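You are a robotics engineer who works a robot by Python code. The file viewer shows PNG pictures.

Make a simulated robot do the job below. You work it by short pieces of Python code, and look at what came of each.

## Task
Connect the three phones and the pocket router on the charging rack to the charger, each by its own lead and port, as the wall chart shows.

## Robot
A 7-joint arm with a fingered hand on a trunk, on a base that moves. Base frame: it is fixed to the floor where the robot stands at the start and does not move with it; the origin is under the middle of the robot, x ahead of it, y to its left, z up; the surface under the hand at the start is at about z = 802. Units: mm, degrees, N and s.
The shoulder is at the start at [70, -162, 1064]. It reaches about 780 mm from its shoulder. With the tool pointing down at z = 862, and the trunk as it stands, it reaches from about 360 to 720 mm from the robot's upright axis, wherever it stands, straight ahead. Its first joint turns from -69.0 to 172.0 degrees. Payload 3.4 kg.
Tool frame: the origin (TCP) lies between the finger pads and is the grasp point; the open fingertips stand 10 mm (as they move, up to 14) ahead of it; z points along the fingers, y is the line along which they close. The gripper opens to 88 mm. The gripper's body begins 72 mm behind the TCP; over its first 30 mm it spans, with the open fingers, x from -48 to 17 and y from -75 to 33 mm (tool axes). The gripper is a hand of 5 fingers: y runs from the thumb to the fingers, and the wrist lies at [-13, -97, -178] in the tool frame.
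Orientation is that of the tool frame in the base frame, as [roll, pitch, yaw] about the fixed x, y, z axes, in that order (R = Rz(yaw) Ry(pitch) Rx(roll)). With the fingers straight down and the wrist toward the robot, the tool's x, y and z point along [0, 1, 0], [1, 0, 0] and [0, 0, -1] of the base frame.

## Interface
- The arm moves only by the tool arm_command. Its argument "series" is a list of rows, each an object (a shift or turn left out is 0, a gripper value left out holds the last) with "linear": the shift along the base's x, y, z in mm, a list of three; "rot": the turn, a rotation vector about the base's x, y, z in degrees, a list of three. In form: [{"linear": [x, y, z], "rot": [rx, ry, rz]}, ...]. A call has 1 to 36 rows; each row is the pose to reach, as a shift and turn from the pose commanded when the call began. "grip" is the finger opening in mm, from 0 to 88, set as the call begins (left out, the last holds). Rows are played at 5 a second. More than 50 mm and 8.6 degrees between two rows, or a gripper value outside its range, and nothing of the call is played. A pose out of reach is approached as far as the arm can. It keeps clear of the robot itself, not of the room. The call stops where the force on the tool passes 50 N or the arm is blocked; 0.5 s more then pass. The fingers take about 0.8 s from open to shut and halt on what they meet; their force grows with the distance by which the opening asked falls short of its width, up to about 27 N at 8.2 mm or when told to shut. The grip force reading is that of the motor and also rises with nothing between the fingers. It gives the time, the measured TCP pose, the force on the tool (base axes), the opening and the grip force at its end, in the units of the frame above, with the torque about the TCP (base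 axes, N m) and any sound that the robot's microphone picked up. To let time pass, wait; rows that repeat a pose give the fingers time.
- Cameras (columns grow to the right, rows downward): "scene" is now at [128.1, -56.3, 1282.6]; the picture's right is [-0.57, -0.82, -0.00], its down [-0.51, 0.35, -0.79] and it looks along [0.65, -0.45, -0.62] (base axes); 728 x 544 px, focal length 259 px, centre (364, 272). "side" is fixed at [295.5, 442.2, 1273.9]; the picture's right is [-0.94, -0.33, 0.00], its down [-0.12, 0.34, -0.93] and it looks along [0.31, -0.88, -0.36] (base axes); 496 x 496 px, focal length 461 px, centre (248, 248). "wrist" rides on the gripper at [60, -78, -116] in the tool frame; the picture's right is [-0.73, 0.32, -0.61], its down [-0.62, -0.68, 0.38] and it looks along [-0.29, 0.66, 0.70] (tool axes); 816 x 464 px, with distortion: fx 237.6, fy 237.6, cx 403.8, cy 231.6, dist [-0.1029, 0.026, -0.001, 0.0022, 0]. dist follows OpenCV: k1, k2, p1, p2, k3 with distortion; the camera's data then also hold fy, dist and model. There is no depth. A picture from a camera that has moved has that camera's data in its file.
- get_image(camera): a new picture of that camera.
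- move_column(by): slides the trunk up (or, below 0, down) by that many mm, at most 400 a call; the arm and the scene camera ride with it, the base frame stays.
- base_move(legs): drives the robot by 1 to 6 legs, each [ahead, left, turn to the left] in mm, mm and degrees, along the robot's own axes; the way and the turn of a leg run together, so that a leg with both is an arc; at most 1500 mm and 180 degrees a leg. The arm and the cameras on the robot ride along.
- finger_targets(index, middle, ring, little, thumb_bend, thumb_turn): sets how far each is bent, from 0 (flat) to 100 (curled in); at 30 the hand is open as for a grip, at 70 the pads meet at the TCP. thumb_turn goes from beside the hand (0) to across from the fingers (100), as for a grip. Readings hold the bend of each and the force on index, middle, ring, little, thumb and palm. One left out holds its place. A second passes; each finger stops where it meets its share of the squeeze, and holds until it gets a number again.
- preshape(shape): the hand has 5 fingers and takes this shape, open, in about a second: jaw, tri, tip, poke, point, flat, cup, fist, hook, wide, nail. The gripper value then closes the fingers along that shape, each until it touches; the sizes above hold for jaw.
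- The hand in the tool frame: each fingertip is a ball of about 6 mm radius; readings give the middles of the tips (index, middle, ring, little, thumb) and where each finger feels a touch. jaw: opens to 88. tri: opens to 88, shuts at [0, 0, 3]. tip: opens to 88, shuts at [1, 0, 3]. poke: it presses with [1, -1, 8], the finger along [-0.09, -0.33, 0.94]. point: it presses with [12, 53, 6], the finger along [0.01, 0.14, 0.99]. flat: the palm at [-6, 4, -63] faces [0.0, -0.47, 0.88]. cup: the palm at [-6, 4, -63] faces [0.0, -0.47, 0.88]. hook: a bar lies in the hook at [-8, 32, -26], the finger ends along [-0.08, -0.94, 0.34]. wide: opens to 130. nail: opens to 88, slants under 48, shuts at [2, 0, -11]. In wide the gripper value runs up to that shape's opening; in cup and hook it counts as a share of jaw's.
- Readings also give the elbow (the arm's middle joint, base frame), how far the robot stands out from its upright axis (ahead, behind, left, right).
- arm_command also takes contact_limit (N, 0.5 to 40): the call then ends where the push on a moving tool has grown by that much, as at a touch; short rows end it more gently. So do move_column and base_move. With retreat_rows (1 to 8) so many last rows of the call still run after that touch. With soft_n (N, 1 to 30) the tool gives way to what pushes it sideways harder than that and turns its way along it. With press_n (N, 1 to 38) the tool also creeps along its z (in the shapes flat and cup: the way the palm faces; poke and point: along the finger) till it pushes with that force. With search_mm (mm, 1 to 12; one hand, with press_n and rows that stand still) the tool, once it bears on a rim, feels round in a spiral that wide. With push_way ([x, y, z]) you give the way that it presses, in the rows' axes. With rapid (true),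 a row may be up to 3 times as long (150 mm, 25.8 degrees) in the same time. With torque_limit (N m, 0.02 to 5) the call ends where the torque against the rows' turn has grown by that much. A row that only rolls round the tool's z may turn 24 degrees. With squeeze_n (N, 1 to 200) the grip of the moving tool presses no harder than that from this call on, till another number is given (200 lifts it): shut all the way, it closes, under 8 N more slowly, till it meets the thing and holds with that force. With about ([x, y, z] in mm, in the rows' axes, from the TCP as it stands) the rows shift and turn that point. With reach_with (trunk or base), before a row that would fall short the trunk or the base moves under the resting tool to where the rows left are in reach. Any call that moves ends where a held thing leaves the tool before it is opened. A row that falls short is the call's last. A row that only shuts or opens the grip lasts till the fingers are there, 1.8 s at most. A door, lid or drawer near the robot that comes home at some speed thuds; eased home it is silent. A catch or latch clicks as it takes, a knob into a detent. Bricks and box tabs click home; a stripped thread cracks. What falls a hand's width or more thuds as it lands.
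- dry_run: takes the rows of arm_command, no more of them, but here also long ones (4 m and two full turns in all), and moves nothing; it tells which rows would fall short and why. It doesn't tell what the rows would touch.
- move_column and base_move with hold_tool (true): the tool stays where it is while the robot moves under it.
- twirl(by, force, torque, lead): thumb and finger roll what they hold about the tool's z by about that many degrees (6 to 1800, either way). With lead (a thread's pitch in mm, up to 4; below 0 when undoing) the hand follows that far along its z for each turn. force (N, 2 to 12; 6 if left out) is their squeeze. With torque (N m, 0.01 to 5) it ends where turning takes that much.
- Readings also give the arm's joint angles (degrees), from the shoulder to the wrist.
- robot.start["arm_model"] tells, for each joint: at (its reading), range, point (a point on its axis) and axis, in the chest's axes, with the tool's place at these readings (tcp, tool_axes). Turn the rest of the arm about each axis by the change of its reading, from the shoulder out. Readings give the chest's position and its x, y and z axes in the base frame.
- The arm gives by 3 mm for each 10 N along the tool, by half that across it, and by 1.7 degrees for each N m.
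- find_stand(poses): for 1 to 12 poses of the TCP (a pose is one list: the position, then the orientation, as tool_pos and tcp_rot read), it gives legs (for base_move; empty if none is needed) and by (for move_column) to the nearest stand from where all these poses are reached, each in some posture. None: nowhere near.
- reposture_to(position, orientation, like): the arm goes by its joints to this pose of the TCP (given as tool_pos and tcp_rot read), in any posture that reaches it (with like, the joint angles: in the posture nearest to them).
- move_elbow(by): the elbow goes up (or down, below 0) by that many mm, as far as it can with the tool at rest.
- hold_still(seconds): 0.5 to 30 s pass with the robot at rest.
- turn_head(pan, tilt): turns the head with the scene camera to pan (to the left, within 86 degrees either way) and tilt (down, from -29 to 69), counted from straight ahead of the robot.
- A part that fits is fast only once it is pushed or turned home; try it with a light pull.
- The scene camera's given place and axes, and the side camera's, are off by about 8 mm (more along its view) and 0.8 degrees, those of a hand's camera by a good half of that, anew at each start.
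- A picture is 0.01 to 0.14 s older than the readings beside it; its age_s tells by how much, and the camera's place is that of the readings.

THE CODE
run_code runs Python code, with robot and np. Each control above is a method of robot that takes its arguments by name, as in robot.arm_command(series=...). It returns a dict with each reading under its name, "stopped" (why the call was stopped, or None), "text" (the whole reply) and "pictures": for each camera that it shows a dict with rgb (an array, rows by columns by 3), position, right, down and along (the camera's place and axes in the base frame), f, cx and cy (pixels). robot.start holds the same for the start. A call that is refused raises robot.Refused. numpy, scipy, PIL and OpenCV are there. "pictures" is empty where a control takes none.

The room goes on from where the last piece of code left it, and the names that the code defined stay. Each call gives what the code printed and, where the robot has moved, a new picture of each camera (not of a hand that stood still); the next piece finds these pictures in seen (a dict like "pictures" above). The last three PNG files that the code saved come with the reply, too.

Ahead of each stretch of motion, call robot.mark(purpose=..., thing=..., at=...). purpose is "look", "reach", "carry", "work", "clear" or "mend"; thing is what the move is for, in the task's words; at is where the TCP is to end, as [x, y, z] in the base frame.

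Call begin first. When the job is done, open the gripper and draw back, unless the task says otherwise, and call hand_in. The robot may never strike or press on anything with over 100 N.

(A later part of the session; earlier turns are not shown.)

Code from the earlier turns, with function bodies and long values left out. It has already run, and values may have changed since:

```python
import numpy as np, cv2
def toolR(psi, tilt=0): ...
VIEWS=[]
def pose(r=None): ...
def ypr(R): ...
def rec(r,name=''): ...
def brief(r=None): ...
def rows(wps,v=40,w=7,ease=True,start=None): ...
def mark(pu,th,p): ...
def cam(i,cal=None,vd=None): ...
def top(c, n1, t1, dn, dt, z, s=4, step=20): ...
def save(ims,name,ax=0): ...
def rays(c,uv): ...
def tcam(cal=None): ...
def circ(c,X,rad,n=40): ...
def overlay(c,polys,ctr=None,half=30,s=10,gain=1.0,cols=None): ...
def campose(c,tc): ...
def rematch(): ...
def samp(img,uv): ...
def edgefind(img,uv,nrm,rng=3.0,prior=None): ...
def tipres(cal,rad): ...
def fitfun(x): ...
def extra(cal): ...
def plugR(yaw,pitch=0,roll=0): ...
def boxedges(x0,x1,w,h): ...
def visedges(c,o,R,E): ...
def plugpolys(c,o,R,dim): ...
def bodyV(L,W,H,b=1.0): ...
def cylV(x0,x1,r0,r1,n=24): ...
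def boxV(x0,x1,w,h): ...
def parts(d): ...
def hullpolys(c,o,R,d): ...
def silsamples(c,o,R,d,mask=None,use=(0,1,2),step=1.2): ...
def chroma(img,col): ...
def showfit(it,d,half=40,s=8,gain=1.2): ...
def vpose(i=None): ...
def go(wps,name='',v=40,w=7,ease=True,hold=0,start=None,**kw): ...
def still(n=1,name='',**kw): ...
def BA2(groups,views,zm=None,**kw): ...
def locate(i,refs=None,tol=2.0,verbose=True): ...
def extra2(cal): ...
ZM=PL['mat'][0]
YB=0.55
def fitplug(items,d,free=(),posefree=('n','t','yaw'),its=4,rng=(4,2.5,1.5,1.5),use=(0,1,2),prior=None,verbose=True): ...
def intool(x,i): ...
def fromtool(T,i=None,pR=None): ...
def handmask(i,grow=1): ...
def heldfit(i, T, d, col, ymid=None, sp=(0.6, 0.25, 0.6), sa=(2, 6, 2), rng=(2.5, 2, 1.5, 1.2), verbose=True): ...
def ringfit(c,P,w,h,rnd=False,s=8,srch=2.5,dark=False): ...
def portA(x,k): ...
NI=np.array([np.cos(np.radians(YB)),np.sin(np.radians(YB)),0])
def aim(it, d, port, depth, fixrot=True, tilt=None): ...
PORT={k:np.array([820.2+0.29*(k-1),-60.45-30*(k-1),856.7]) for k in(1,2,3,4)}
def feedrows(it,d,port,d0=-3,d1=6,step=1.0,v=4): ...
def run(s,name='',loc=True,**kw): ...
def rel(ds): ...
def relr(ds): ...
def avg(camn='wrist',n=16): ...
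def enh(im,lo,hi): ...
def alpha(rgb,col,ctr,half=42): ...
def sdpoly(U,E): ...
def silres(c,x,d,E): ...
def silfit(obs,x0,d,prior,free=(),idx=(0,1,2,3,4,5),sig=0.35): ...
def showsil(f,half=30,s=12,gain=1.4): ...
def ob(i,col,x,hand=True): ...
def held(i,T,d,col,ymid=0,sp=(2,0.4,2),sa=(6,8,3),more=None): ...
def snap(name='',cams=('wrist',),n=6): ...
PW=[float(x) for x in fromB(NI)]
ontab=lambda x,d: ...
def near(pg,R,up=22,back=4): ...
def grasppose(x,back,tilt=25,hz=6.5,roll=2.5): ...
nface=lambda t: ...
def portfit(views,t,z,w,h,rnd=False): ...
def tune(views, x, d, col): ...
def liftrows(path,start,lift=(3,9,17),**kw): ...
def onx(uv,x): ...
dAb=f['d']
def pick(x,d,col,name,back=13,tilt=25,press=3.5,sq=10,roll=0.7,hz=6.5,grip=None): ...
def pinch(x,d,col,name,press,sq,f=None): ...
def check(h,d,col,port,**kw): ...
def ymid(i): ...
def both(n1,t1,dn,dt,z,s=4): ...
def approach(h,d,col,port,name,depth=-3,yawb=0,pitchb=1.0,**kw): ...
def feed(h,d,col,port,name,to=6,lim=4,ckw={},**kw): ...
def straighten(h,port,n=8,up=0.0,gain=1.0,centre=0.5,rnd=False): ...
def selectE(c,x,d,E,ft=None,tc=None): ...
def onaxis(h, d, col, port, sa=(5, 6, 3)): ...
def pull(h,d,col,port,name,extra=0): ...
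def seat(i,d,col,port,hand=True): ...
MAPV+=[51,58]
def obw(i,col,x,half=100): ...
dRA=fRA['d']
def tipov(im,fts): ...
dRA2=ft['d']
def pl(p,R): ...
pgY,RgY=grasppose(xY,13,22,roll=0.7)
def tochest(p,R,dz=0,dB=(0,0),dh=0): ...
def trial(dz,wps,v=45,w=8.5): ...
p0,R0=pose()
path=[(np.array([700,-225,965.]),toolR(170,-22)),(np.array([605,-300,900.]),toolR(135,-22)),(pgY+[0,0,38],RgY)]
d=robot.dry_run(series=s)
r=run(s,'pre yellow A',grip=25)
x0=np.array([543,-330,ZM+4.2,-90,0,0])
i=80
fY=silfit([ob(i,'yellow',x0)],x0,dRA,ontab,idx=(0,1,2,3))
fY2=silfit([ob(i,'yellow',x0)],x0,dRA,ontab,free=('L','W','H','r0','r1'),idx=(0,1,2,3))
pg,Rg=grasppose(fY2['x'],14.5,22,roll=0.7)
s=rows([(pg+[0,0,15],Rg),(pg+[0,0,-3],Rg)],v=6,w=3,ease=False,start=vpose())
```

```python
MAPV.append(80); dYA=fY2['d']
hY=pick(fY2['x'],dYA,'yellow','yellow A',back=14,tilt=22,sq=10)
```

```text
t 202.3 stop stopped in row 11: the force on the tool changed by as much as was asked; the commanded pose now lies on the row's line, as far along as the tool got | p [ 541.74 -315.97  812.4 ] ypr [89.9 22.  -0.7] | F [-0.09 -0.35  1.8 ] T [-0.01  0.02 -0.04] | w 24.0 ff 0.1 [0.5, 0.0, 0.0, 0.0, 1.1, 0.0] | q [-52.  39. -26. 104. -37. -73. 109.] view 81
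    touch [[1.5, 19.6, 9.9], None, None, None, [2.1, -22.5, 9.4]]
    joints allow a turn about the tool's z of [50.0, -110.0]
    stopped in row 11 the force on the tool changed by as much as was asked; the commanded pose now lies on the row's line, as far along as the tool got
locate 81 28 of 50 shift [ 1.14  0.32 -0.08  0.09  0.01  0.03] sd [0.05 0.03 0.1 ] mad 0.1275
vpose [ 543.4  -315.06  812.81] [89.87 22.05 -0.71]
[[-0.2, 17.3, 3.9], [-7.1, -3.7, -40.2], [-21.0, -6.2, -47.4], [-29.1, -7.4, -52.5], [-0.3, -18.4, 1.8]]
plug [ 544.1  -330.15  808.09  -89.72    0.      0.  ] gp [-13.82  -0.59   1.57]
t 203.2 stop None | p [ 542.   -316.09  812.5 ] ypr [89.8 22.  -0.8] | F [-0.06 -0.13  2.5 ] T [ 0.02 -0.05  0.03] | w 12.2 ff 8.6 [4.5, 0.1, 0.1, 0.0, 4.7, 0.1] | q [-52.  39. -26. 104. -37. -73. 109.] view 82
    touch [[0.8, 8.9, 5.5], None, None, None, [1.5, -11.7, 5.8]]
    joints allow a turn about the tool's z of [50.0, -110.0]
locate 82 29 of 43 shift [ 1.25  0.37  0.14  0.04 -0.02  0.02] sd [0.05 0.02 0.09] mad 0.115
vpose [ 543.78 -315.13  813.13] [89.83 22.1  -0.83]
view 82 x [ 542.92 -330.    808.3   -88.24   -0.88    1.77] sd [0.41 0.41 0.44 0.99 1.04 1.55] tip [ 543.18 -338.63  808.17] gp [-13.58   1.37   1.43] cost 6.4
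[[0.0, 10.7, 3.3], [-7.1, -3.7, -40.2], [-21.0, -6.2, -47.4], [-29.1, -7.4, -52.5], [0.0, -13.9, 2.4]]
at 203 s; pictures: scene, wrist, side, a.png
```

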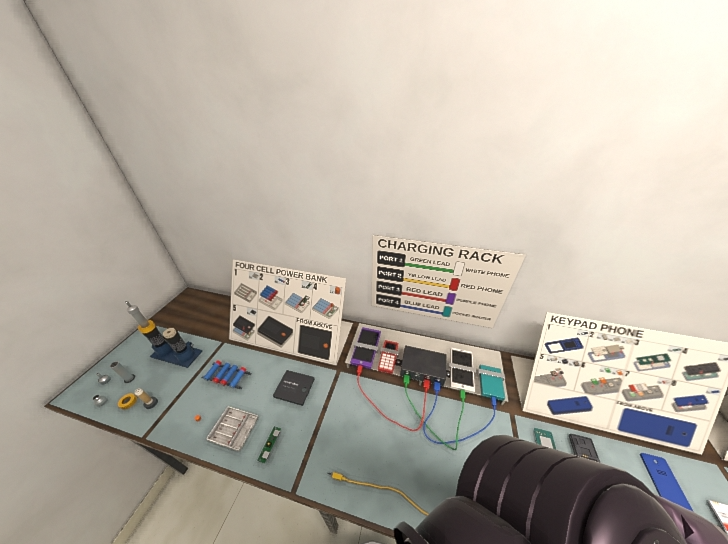

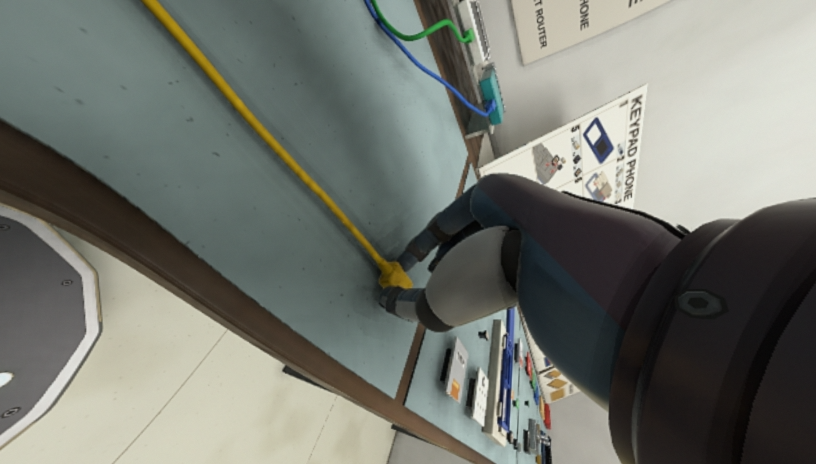

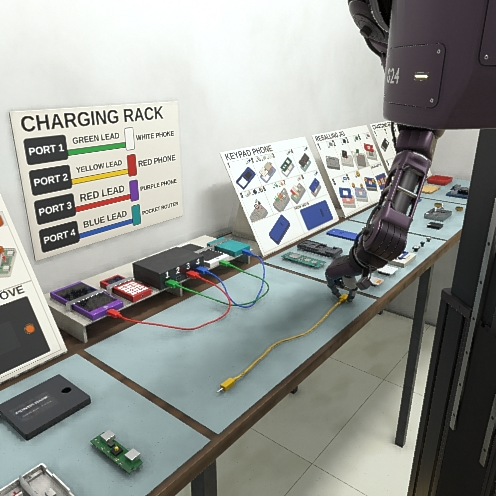

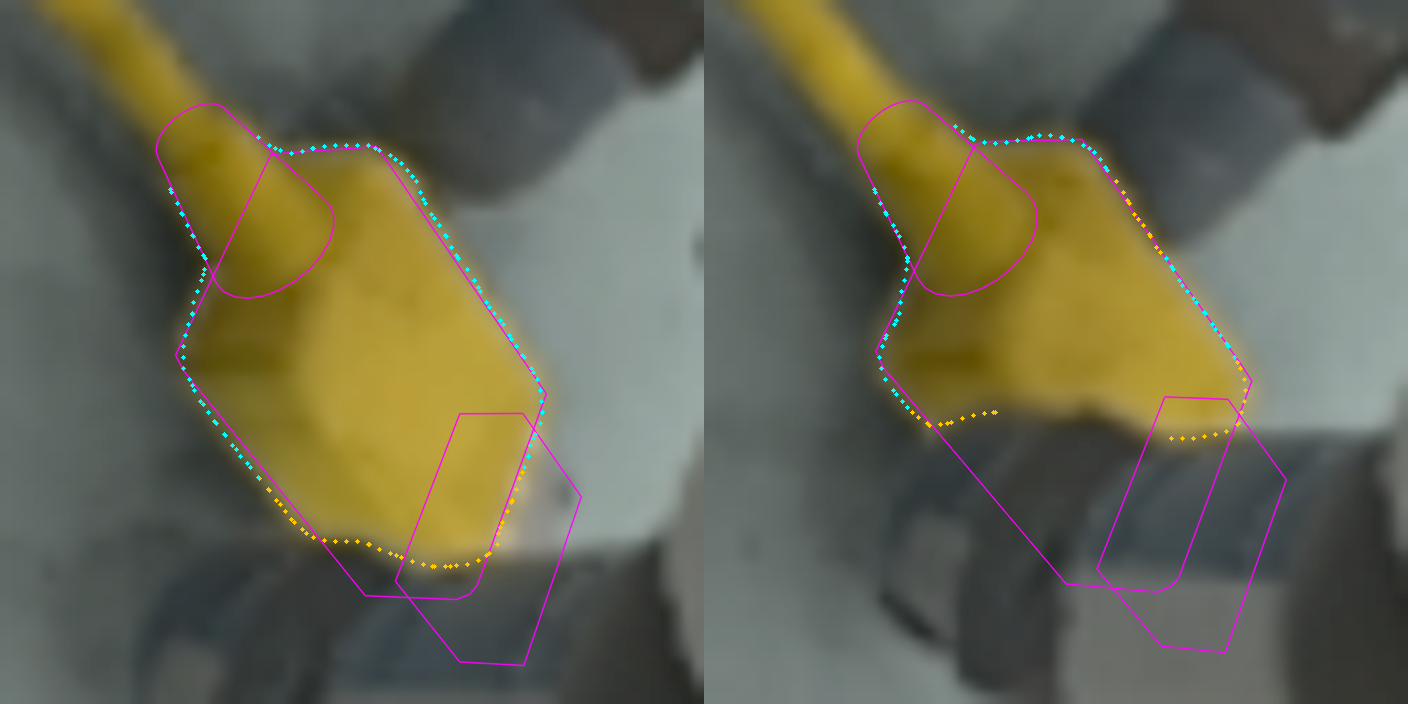

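```python
ft=tune((80,81),fY2['x'],dYA,'yellow'); dYA2=ft['d']
hY=held(82,intool(ft['x'],82),dYA2,'yellow',ymid=ymid(82),sp=(2,.4,1),sa=(6,3,3))
pA,RA=aim(hY,dYA2,PORT[2],-11); print(pA,ypr(RA))
p0,R0=vpose()
path=[(np.array([600,-280,868.]),toolR(122,-22)),(np.array([700,-175,905.]),toolR(165,-22)),(pA+[-22,-6,32],RA),(pA+[0,0,2.5],RA)]
s=liftrows(path,(p0,R0),v=30,w=6.5); print(len(s))
d=robot.dry_run(series=s); print(d['text'][:300])
if 'every row' in d['text']:
    mark('carry','yellow lead: big plug to port 2',pA)
    MAPV.remove(80)
    r=run(s,'pre port2'); hY2=check(hY,dYA2,'yellow',PORT[2]); save(showsil(hY2,40,10),'a.png',1)
```

```text
80 [ 544.   -330.43  808.07  -89.83    0.      0.  ] {'L': 23.41, 'W': 15.4, 'H': 8.31, 'r0': 2.12, 'r1': 3.79} 2.9
81 [ 543.77 -330.23  808.07  -90.75    0.      0.  ] {'L': 23.42, 'W': 15.86, 'H': 8.72, 'r0': 2.24, 'r1': 3.97} 7.9
gp [-13.89  -0.51   1.59]
view 82 x [ 542.86 -330.4   807.98  -88.9    -1.2    -0.93] sd [0.43 0.41 0.44 1.   1.02 1.64] tip [ 543.02 -339.04  807.79] gp [-14.01   1.21   1.73] cost 2.9
[785.49 -89.64 861.56] [178.87  23.27  -1.87]
22
every row is in reach
fingertips at the last pose, as now bent (base frame): [[711.0, -344.0, 859.0], [695.0, -354.0, 902.0], [703.0, -361.0, 914.0], [709.0, -364.0, 922.0], [701.0, -367.0, 860.0]]
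t 209.0 stop None | p [783.93 -93.42 862.7 ] ypr [178.7  23.3  -1.6] | F [ 0.13 -0.06 -0.6 ] T [-0.02 -0.03 -0.02] | w 13.4 ff 4.5 [3.7, 0.0, 0.0, 0.1, 3.7, 0.0] | q [-11.  68. -40.  90. -37.  -6.  66.] view 83
    touch [[1.3, 7.8, 2.4], None, None, None, [0.6, -8.4, 1.9]]
    joints allow a turn about the tool's z of [190.0, -220.0]
locate 83 47 of 76 shift [ 0.64  1.54  0.93 -0.04 -0.   -0.01] sd [0.06 0.05 0.1 ] mad 0.1325
vpose [785.28 -91.48 863.62] [178.76  23.37  -1.5 ]
view 83 x [800.91 -92.56 859.76  -1.71   6.22   1.17] sd [0.45 0.64 0.75 1.79 2.11 1.5 ] tip [809.49 -92.82 860.7 ] gp [-14.15   0.76   2.27] cost 2.6
   depth,left,up [-11.02  -2.26   4.  ] tips [1.2, 10.6, 3.2] [0.0, -13.9, 2.4]
at 209 s; pictures: scene, wrist, side, a.png
```

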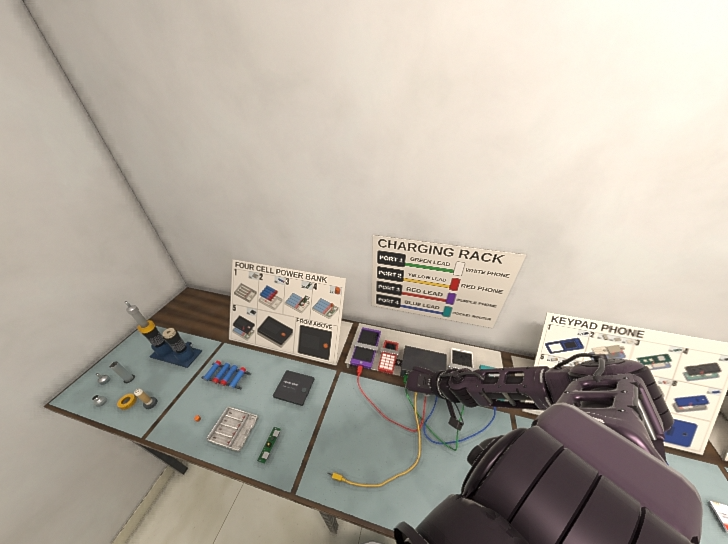

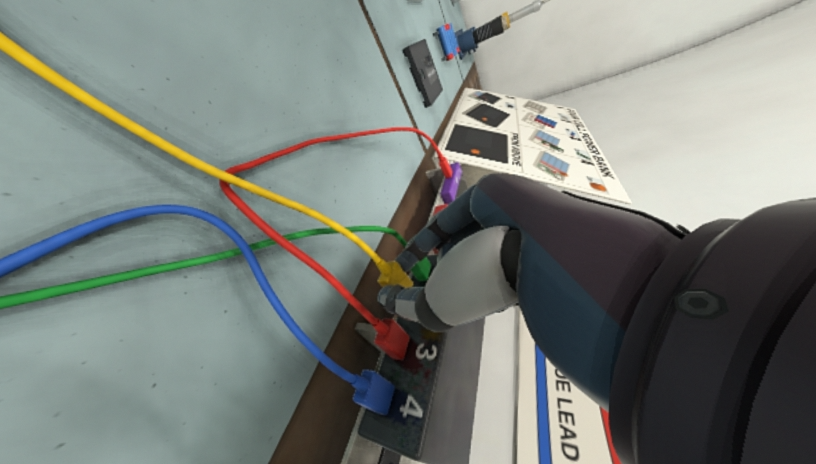

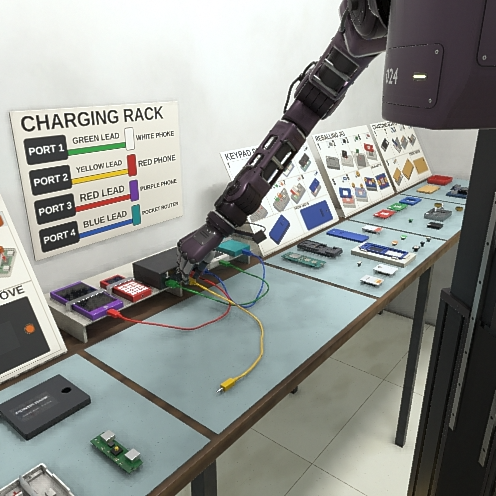

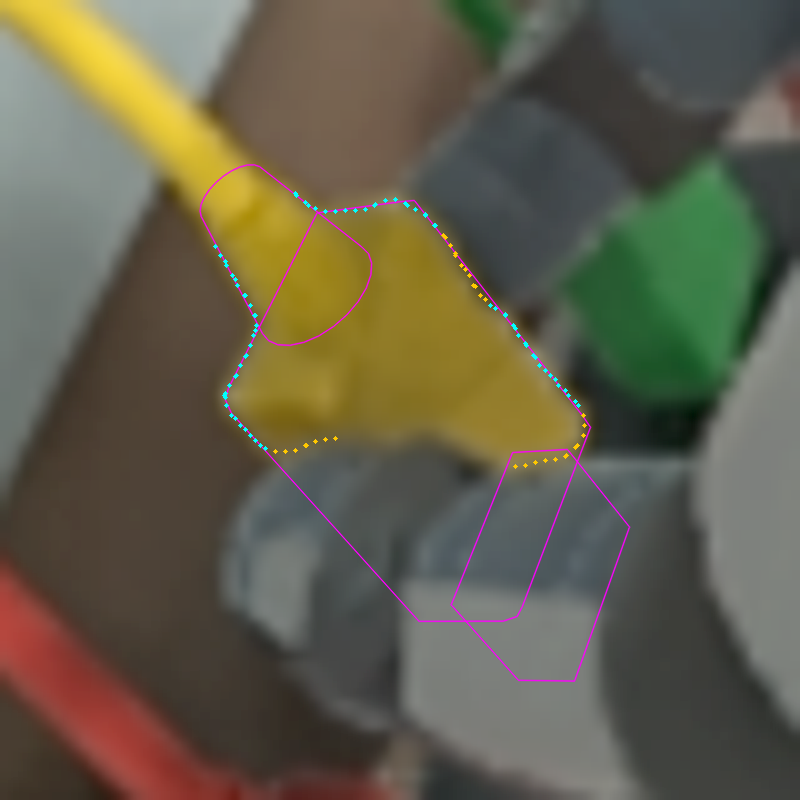

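```python
print('red',end=' '); _=seat(83,dRA2,'red',PORT[3],hand=False); print('blue',end=' '); _=seat(83,dAb,'blue',PORT[4],hand=False)
mark('work','yellow lead: big plug into port 2',pA+NI*19)
hY3=approach(hY2,dYA2,'yellow',PORT[2],'mouth port2',depth=-2.5)
save(showsil(hY3,40,10),'a.png',1)
```

```text
red seat [ 821.94 -120.34  857.06   -3.17    7.51   -4.34] gap -1.156890823476437 cost 58.1
blue seat [ 820.62 -150.5   857.36   -0.61    3.84   -4.13] gap 0.4488803727666572 cost 24.0
t 209.8 stop None | p [793.8  -88.97 860.9 ] ypr [181.3  18.4  -0.7] | F [-0.19 -0.07 -0.1 ] T [ 0.    0.   -0.03] | w 13.4 ff 4.0 [3.8, 0.0, 0.0, 0.0, 3.7, 0.0] | q [ -1.  70. -49.  85. -34.   2.  68.] view 84
    touch [[1.0, 6.8, 2.3], None, None, None, [0.7, -9.3, 1.5]]
    joints allow a turn about the tool's z of [350.0, -250.0]
locate 84 42 of 71 shift [ 0.24 -0.48  1.14  0.02 -0.03 -0.07] sd [0.07 0.06 0.12] mad 0.13
vpose [793.99 -89.26 862.68] [181.19  18.45  -0.7 ]
view 84 x [808.52 -90.08 857.91   1.17   0.85  -0.49] sd [0.42 0.63 0.77 1.72 2.13 1.58] tip [817.16 -89.9  858.04] gp [-13.41   1.14   1.76] cost 2.4
   depth,left,up [-3.33  0.58  1.34] tips [1.2, 10.6, 3.2] [0.0, -13.9, 2.4]
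at 210 s; pictures: scene, wrist, side, a.png
```

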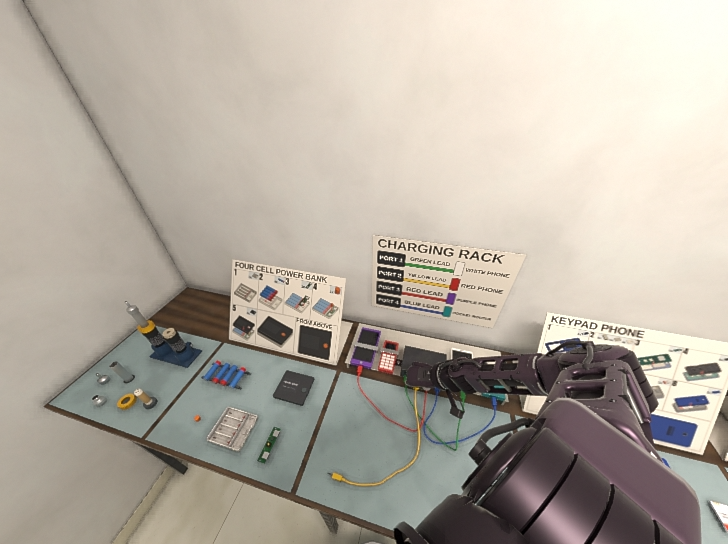

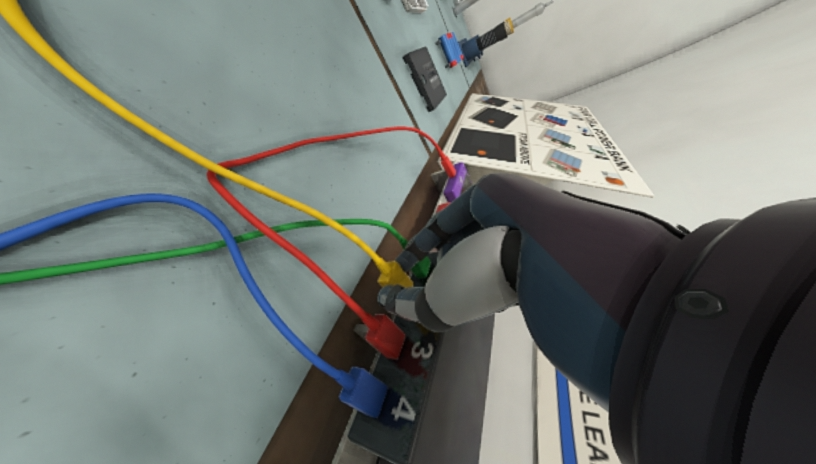

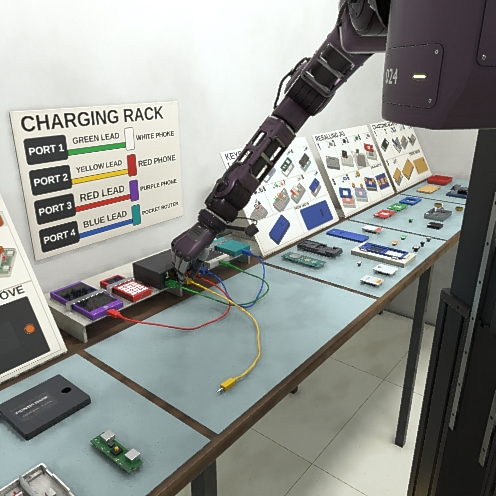

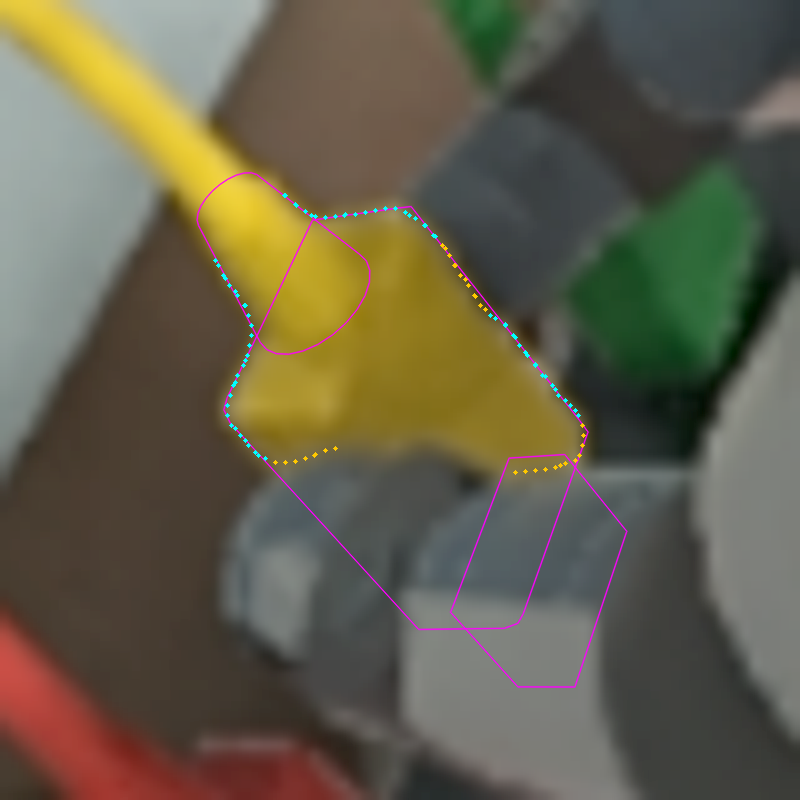

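```python
hY3b=dict(hY3); hY3b['e']=hY3['e']+np.array([0.2,0.15,-0.15])
hY4=feed(hY3b,dYA2,'yellow',PORT[2],'feed port2',to=7,lim=4.5,squeeze_n=12)
hY4o=onaxis(hY4,dYA2,'yellow',PORT[2])
save(showsil(hY4,40,10),'a.png',1)
```

```text
t 212.1 stop stopped in row 9: the force on the tool changed by as much as was asked; the commanded pose now lies on the row's line, as far along as the tool got | p [795.91 -89.8  859.3 ] ypr [181.2  18.3  -0.9] | F [-1.99  1.08  0.6 ] T [0.05 0.02 0.  ] | w 11.1 ff 11.0 [10.6, 0.1, 0.0, 0.0, 10.2, 0.1] | q [ -1.  69. -49.  84. -34.   3.  68.] view 85
    touch [[0.9, 8.3, 3.2], None, None, None, [1.3, -7.1, 2.1]]
    joints allow a turn about the tool's z of [350.0, -250.0]
    stopped in row 9 the force on the tool changed by as much as was asked; the commanded pose now lies on the row's line, as far along as the tool got
locate 85 41 of 63 shift [-0.03  0.71  0.82  0.02 -0.07  0.01] sd [0.07 0.05 0.11] mad 0.1275
vpose [796.97 -88.71 860.43] [181.18  18.26  -0.86]
view 85 x [811.72 -88.25 853.39   0.98  -3.81   2.12] sd [0.43 0.56 0.66 1.48 1.68 1.83] tip [820.34 -88.1  852.82] gp [-13.92  -0.04   2.89] cost 3.4
   depth,left,up [-0.13  2.35 -3.88] tips [1.2, 10.6, 3.2] [1.6, -11.8, 1.9]
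view 85 x [810.79 -90.32 856.21  -2.16   0.6    0.83] sd [0.57 0.3  0.31 1.18 1.47 1.86] tip [819.42 -90.65 856.3 ] gp [-12.8    1.22   1.11] cost 7.9
   on axis: depth,left,up [-1.07 -0.19 -0.4 ]
at 212 s; pictures: scene, wrist, side, a.png
```

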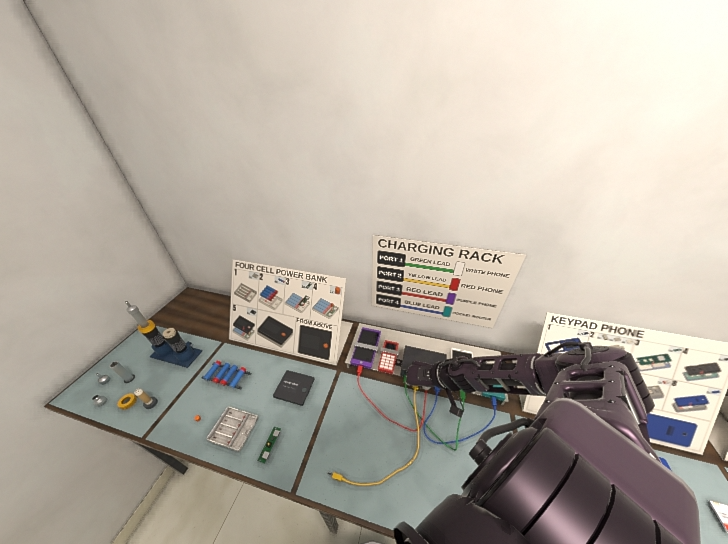

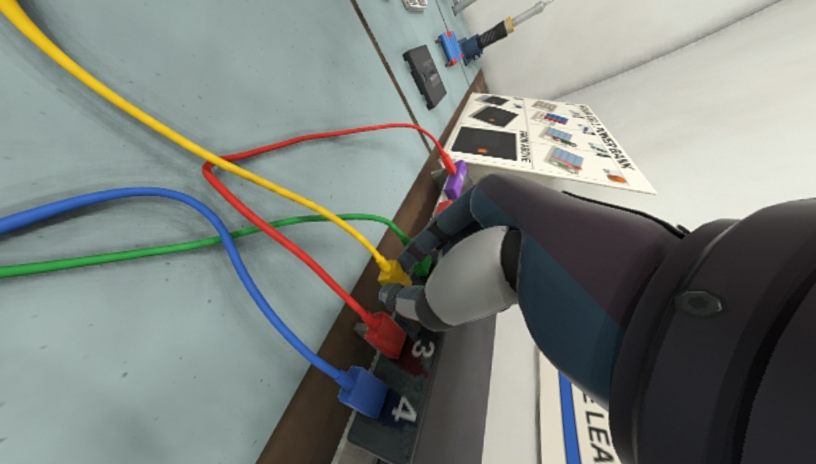

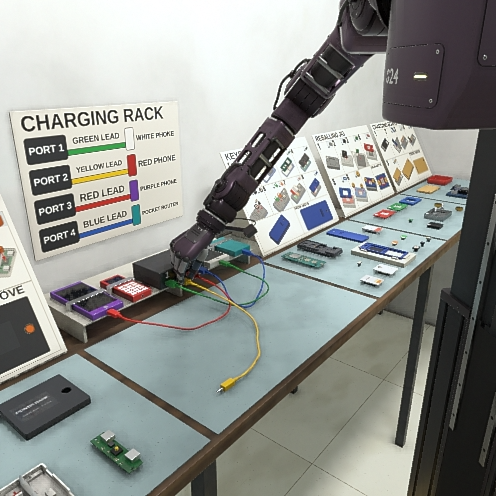

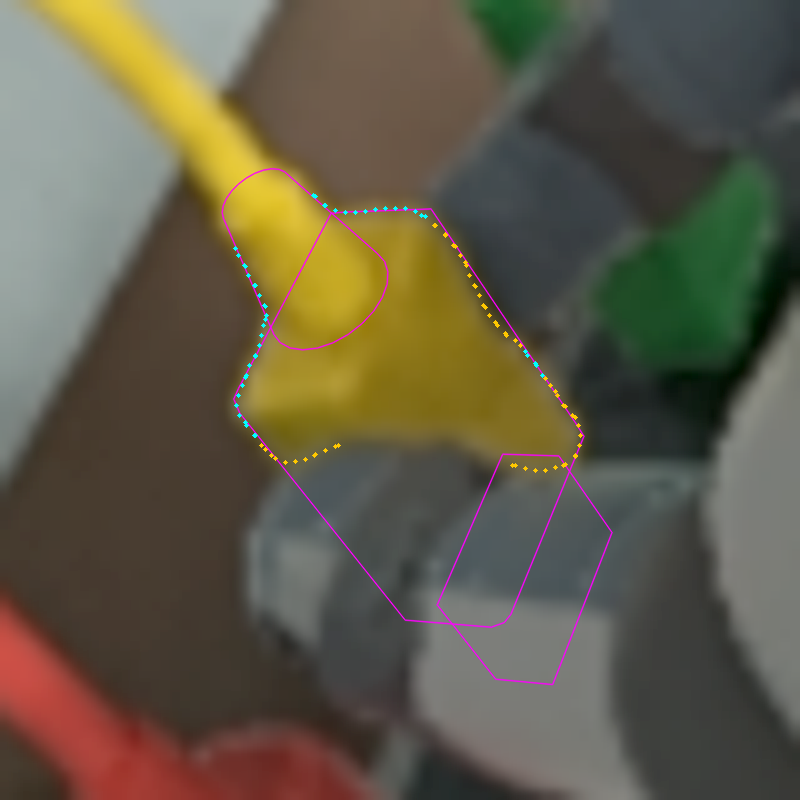

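```python
def onface(h,d,col,port,dep=0.0,i=None,**kw):
    i=len(VIEWS)-1 if i is None else i
    more=lambda x:[(((x[:3]+plugR(*x[3:])@[d['l'],0,0]-port)@plugR(YB))[0]-dep)/0.4]
    h2=held(i,h['T'],d,col,ymid=ymid(i),more=more,**kw); h2['e']=(h2['tip']-port)@plugR(YB); print('   on face',h2['e']); return h2
hY4f=onface(hY3,dYA2,'yellow',PORT[2],-0.2,sp=(2,0.8,2))
print(ymid(84),ymid(85))
for sy in (0.4,1.5):
    for j in (83,84,85):
        h=held(j,hY3['T'],dYA2,'yellow',ymid=-0.5,sp=(2,sy,2)); print('     ',(h['tip']-PORT[2])@plugR(YB))
ims=[]
for j in (84,85):
    a=cv2.resize(np.clip(cam(j)['rgb'],0,255).astype(np.uint8)[235:335,350:450],None,fx=8,fy=8,interpolation=cv2.INTER_CUBIC); ims.append(np.clip(a*1.6,0,255).astype(np.uint8))
save(ims,'a.png',1)
```

```text
view 85 x [811.59 -88.47 853.62   0.8   -3.7    2.08] sd [0.33 0.63 0.71 1.49 1.65 1.79] tip [820.2  -88.35 853.06] gp [-13.76   0.12   2.7 ] cost 3.2
   on face [-0.26  2.1  -3.64]
-1.2000000000000004 0.25
view 83 x [801.11 -92.41 859.63  -1.78   6.36   1.59] sd [0.46 0.62 0.74 1.81 2.15 1.56] tip [809.69 -92.67 860.59] gp [-14.32   0.61   2.46] cost 1.9
      [-10.83  -2.12   3.89]
view 84 x [809.   -89.48 857.31   1.45   0.77   0.02] sd [0.41 0.46 0.54 1.06 1.33 1.61] tip [817.63 -89.26 857.43] gp [-13.89   0.64   2.33] cost 2.1
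      [-2.85  1.22  0.73]
view 85 x [811.12 -88.99 854.16   0.67  -3.74   1.74] sd [0.43 0.56 0.65 1.45 1.66 1.83] tip [819.74 -88.89 853.6 ] gp [-13.25   0.57   2.16] cost 2.8
      [-0.74  1.57 -3.1 ]
view 83 x [800.67 -92.89 860.11  -2.1    6.56   1.28] sd [0.85 1.   1.07 1.85 2.14 1.63] tip [809.25 -93.2  861.1 ] gp [-13.95   1.     1.98] cost 1.7
      [-11.27  -2.64   4.4 ]
view 84 x [808.58 -89.94 857.78   1.37   0.66  -0.35] sd [0.73 0.8  0.88 1.25 1.58 1.68] tip [817.21 -89.73 857.88] gp [-13.47   1.05   1.84] cost 1.9
      [-3.27  0.75  1.18]
view 85 x [810.88 -89.36 854.55   0.33  -3.51   1.49] sd [0.77 0.98 1.06 1.52 1.71 1.88] tip [819.5  -89.31 854.02] gp [-12.98   0.85   1.84] cost 2.7
      [-0.98  1.15 -2.68]
at 212 s; pictures: a.png
```

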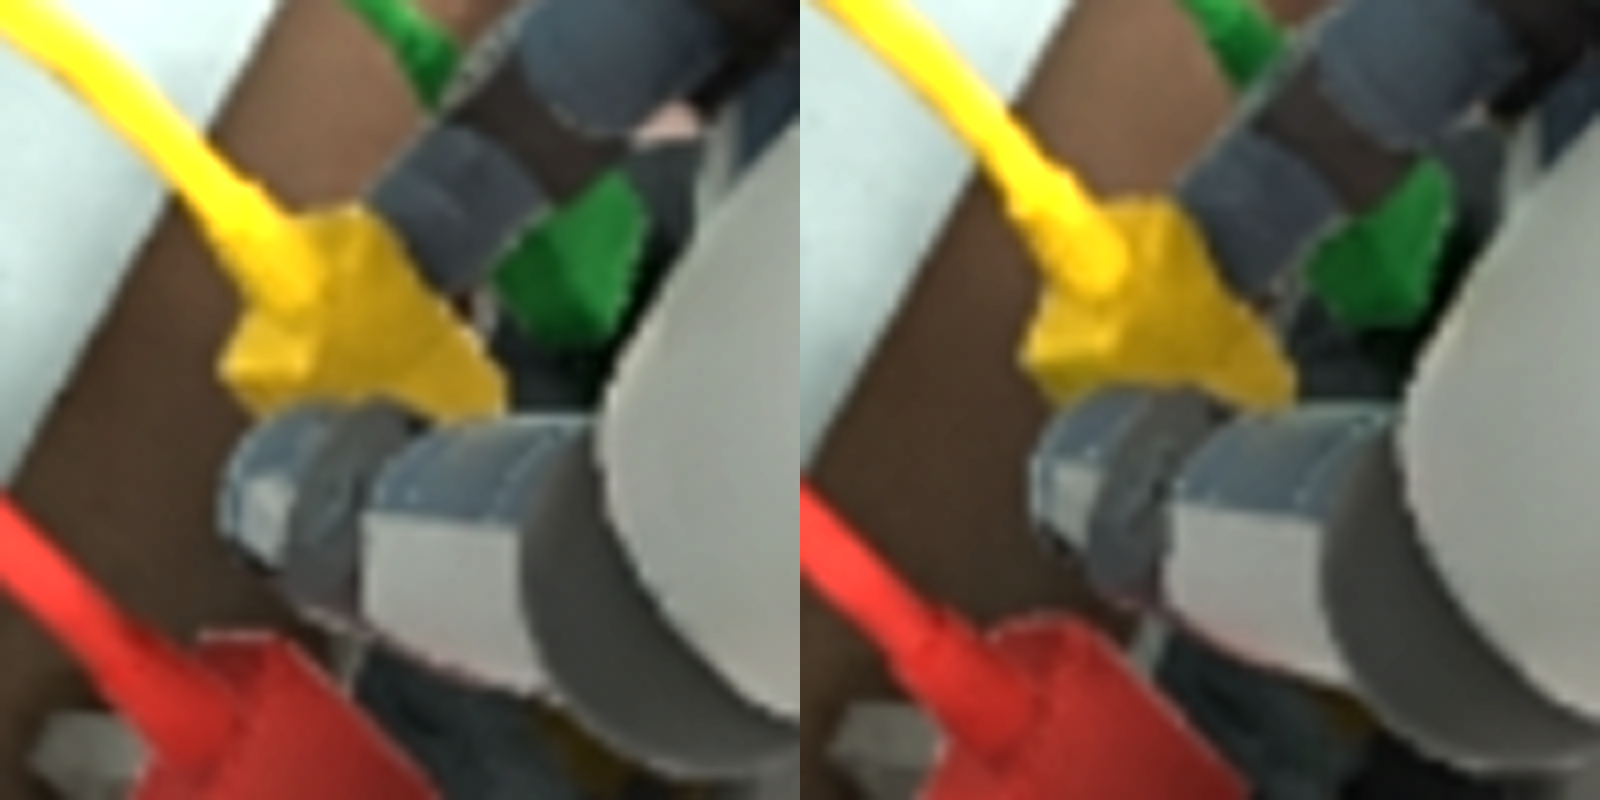

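```python
h=held(85,hY3['T'],dYA2,'yellow',ymid=-0.2,sp=(2,.4,2))
T=h['T']; R=plugR(YB,1.0,h['x'][5]*0.3)@T[1].T; p=PORT[2]+NI*(-2.3)-R@(T[0]+T[1]@[dYA2['l'],0,0])
p0,R0=vpose(); print(p-p0,ypr(R))
mark('mend','yellow lead: big plug, line up with port 2 again',p)
s=rows([(p0-NI*2.5,R0),(p,R)],v=3,w=2.5,ease=False,start=(p0,R0))
r=run(s,'mouth port2 b'); hY5=check(h,dYA2,'yellow',PORT[2]); print(ymid(len(VIEWS)-1))
save(showsil(hY5,40,10),'a.png',1)
```

```text
view 85 x [811.36 -88.7  853.85   0.79  -3.77   1.89] sd [0.43 0.56 0.65 1.45 1.66 1.81] tip [819.98 -88.58 853.29] gp [-13.52   0.32   2.45] cost 2.9
[-2.3  -1.67  1.47] [181.49  23.01   0.62]
t 213.1 stop None | p [794.2  -93.29 860.5 ] ypr [181.7  22.7   0.3] | F [-0.74  0.58 -0.7 ] T [ 0.02  0.05 -0.01] | w 11.8 ff 5.4 [5.0, 0.1, 0.0, 0.0, 4.6, 0.1] | q [ -4.  69. -47.  87. -35.  -3.  65.] view 86
    touch [[0.2, 7.5, 2.6], None, None, None, [0.4, -8.2, 1.5]]
    joints allow a turn about the tool's z of [360.0, -220.0]
locate 86 47 of 77 shift [ 0.74  0.94  0.89 -0.01 -0.06 -0.06] sd [0.06 0.05 0.1 ] mad 0.125
vpose [795.91 -91.5  862.1 ] [181.54  22.77   0.37]
view 86 x [811.58 -90.56 856.67   3.14   1.13  -0.35] sd [0.45 0.56 0.69 1.43 1.8  1.65] tip [820.2  -90.09 856.84] gp [-14.34  -0.15   2.57] cost 3.8
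   depth,left,up [-0.29  0.37  0.14] tips [0.9, 13.1, 2.7] [-0.3, -12.7, 1.9]
0.17500000000000027
at 213 s; pictures: scene, wrist, side, a.png
```

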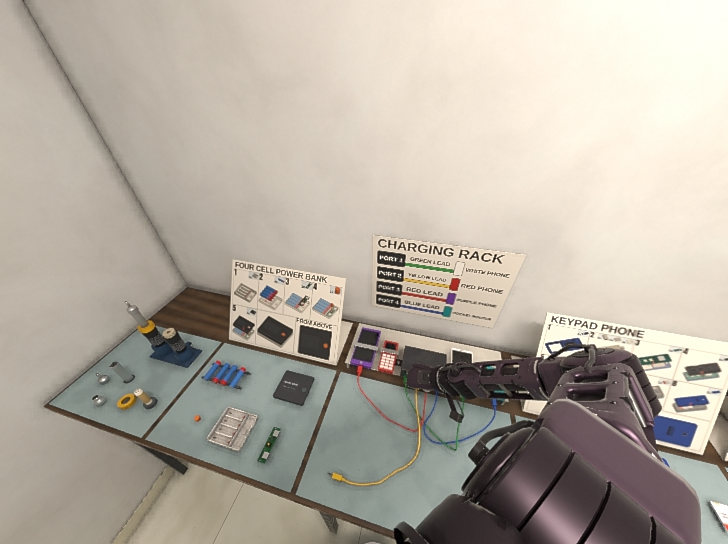

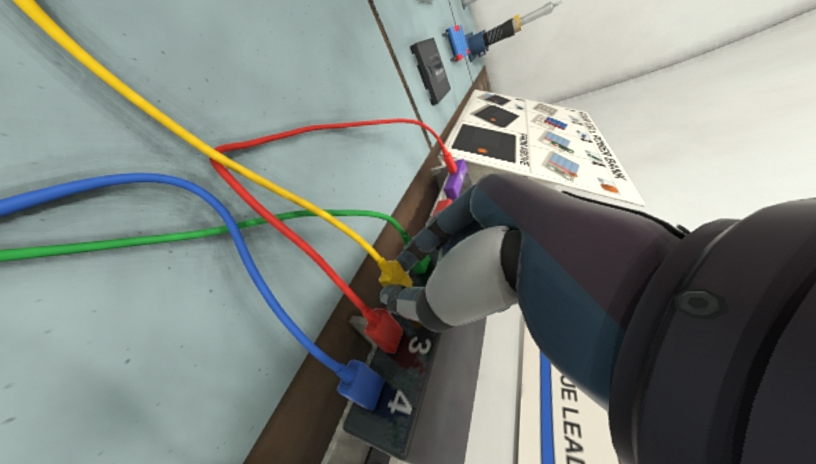

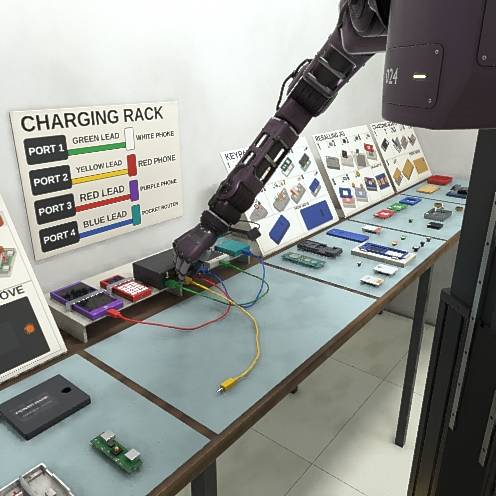

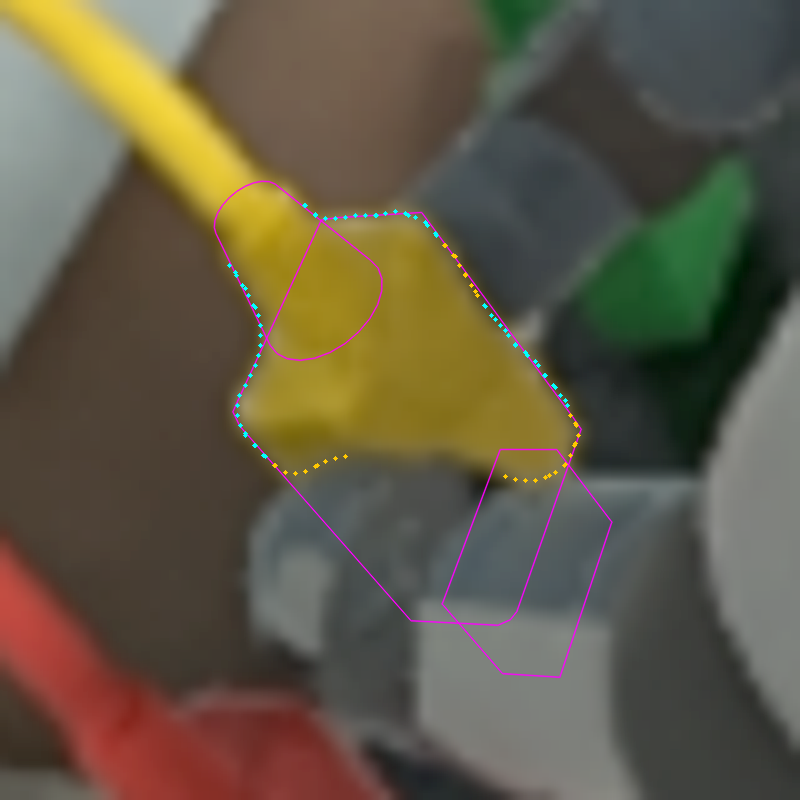

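```python
mark('work','yellow lead: big plug into port 2',p+NI*11)
e=hY5['e']; ds=[np.r_[NI*(0.5+1.0*k)+[0,0.35*min(1,(k+1)/2),0],0,0,-1.6*min(1,(k+1)/2)] for k in range(8)]
r=run(relr(ds),'feed port2 b',contact_limit=3.5); hY6=check(hY5,dYA2,'yellow',PORT[2]); hY6o=onaxis(hY6,dYA2,'yellow',PORT[2])
save(showsil(hY6,40,10),'a.png',1)
```

```text
t 215.3 stop stopped in row 8: the force on the tool changed by as much as was asked; the commanded pose now lies on the row's line, as far along as the tool got | p [797.72 -92.12 861.7 ] ypr [180.1  22.7   0.7] | F [-2.92  0.43  1.2 ] T [ 0.   -0.01  0.04] | w 11.9 ff 12.2 [12.1, 0.0, 0.0, 0.0, 11.0, 0.0] | q [ -1.  70. -51.  87. -34.  -5.  66.] view 87
    touch [[0.0, 7.2, 3.0], None, None, None, [0.6, -9.5, 1.8]]
    joints allow a turn about the tool's z of [360.0, -230.0]
    stopped in row 8 the force on the tool changed by as much as was asked; the commanded pose now lies on the row's line, as far along as the tool got
locate 87 40 of 65 shift [-0.33  0.57  0.56  0.03 -0.   -0.1 ] sd [0.06 0.05 0.1 ] mad 0.1025
vpose [799.   -90.66 862.1 ] [179.97  22.7    0.67]
view 87 x [813.15 -91.28 857.29   0.88   0.67   0.02] sd [0.47 0.58 0.72 1.48 1.81 1.73] tip [821.78 -91.15 857.39] gp [-12.8    0.78   1.82] cost 3.1
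   depth,left,up [ 1.29 -0.71  0.69] tips [-0.4, 10.3, 2.9] [-0.3, -12.7, 1.9]
view 87 x [813.56 -90.74 856.72   1.5    0.19   0.75] sd [0.49 0.27 0.28 0.85 1.07 1.43] tip [822.19 -90.51 856.75] gp [-13.23   0.42   2.28] cost 3.1
   on axis: depth,left,up [ 1.7  -0.08  0.05]
at 215 s; pictures: scene, wrist, side, a.png
```

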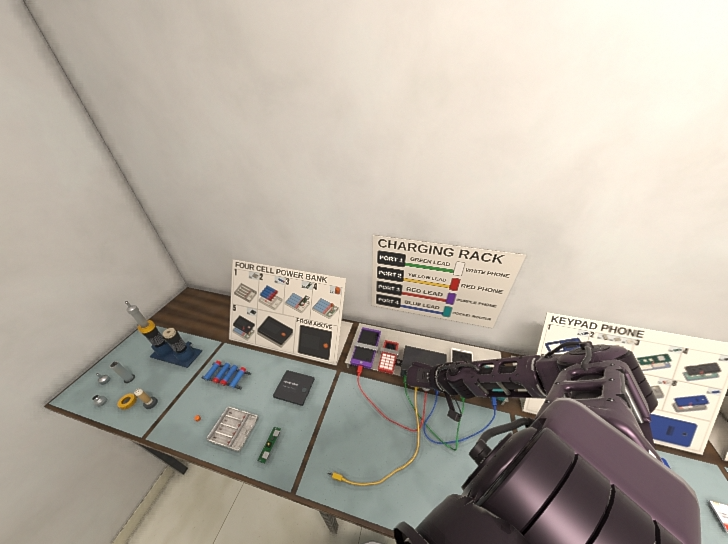

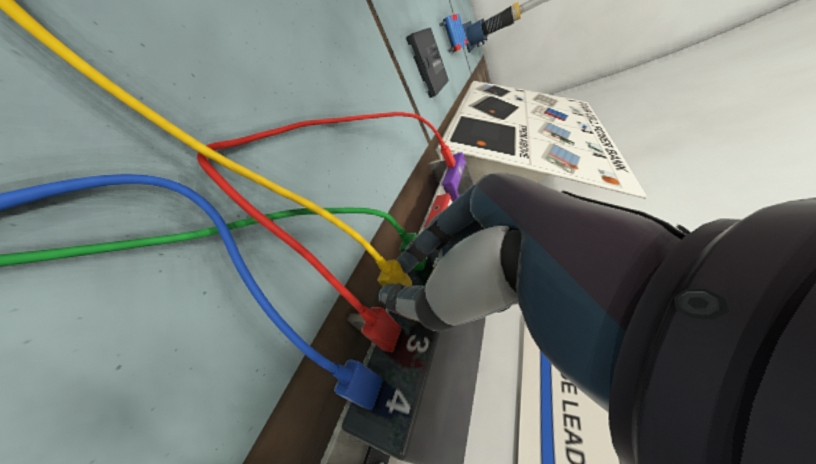

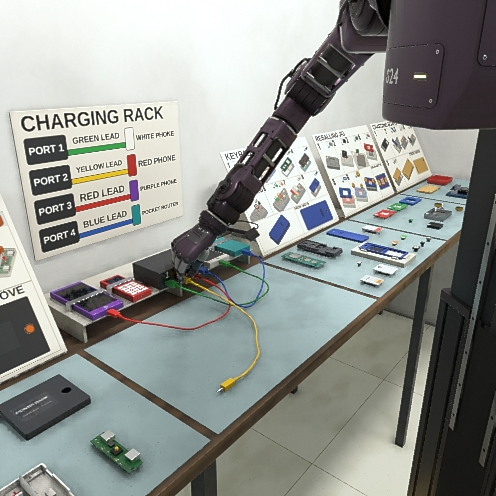

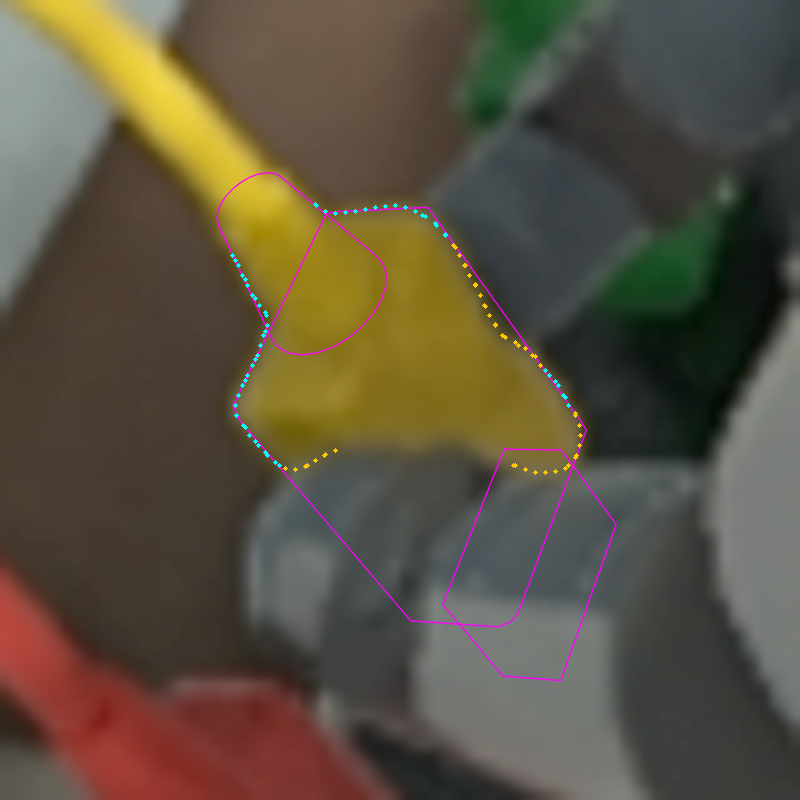

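```python
r=run(straighten(hY6o,PORT[2],n=13,gain=0.6),'press port2',press_n=15,push_way=PW,squeeze_n=24)
print([l for l in r['text'].split('\n') if 'heard' in l])
hY7=onaxis(hY6o,dYA2,'yellow',PORT[2])
save(showsil(hY7,40,10),'a.png',1)
```

```text
shift [-0.    0.46  0.05] turn [-0.23  0.11 -0.57]
t 218.2 stop None | p [807.03 -90.22 862.2 ] ypr [179.4  22.4   0.6] | F [-14.02   0.22   1.3 ] T [0.03 0.07 0.  ] | w 9.7 ff 24.1 [25.4, 0.1, 0.0, 0.0, 25.1, 0.0] | q [  2.  70. -53.  84. -32.  -3.  66.] view 88
    mean force [-10.23, 5.49, 1.47]
    touch [[0.9, 8.4, 2.1], None, None, None, [2.4, -7.7, 1.8]]
    joints allow a turn about the tool's z of [350.0, -250.0]
    heard snap
locate 88 35 of 68 shift [ 0.69  0.31  0.96 -0.   -0.03 -0.  ] sd [0.07 0.06 0.12] mad 0.12
vpose [808.   -89.99 862.59] [179.45  22.45   0.71]
['heard: snap']
view 88 x [820.11 -90.15 856.8   -1.53  -0.72   1.19] sd [0.48 0.27 0.28 0.88 1.07 1.42] tip [828.74 -90.38 856.69] gp [-10.84  -0.13   2.51] cost 4.1
   on axis: depth,left,up [ 8.25 -0.01 -0.01]
at 218 s; pictures: scene, wrist, side, a.png
```

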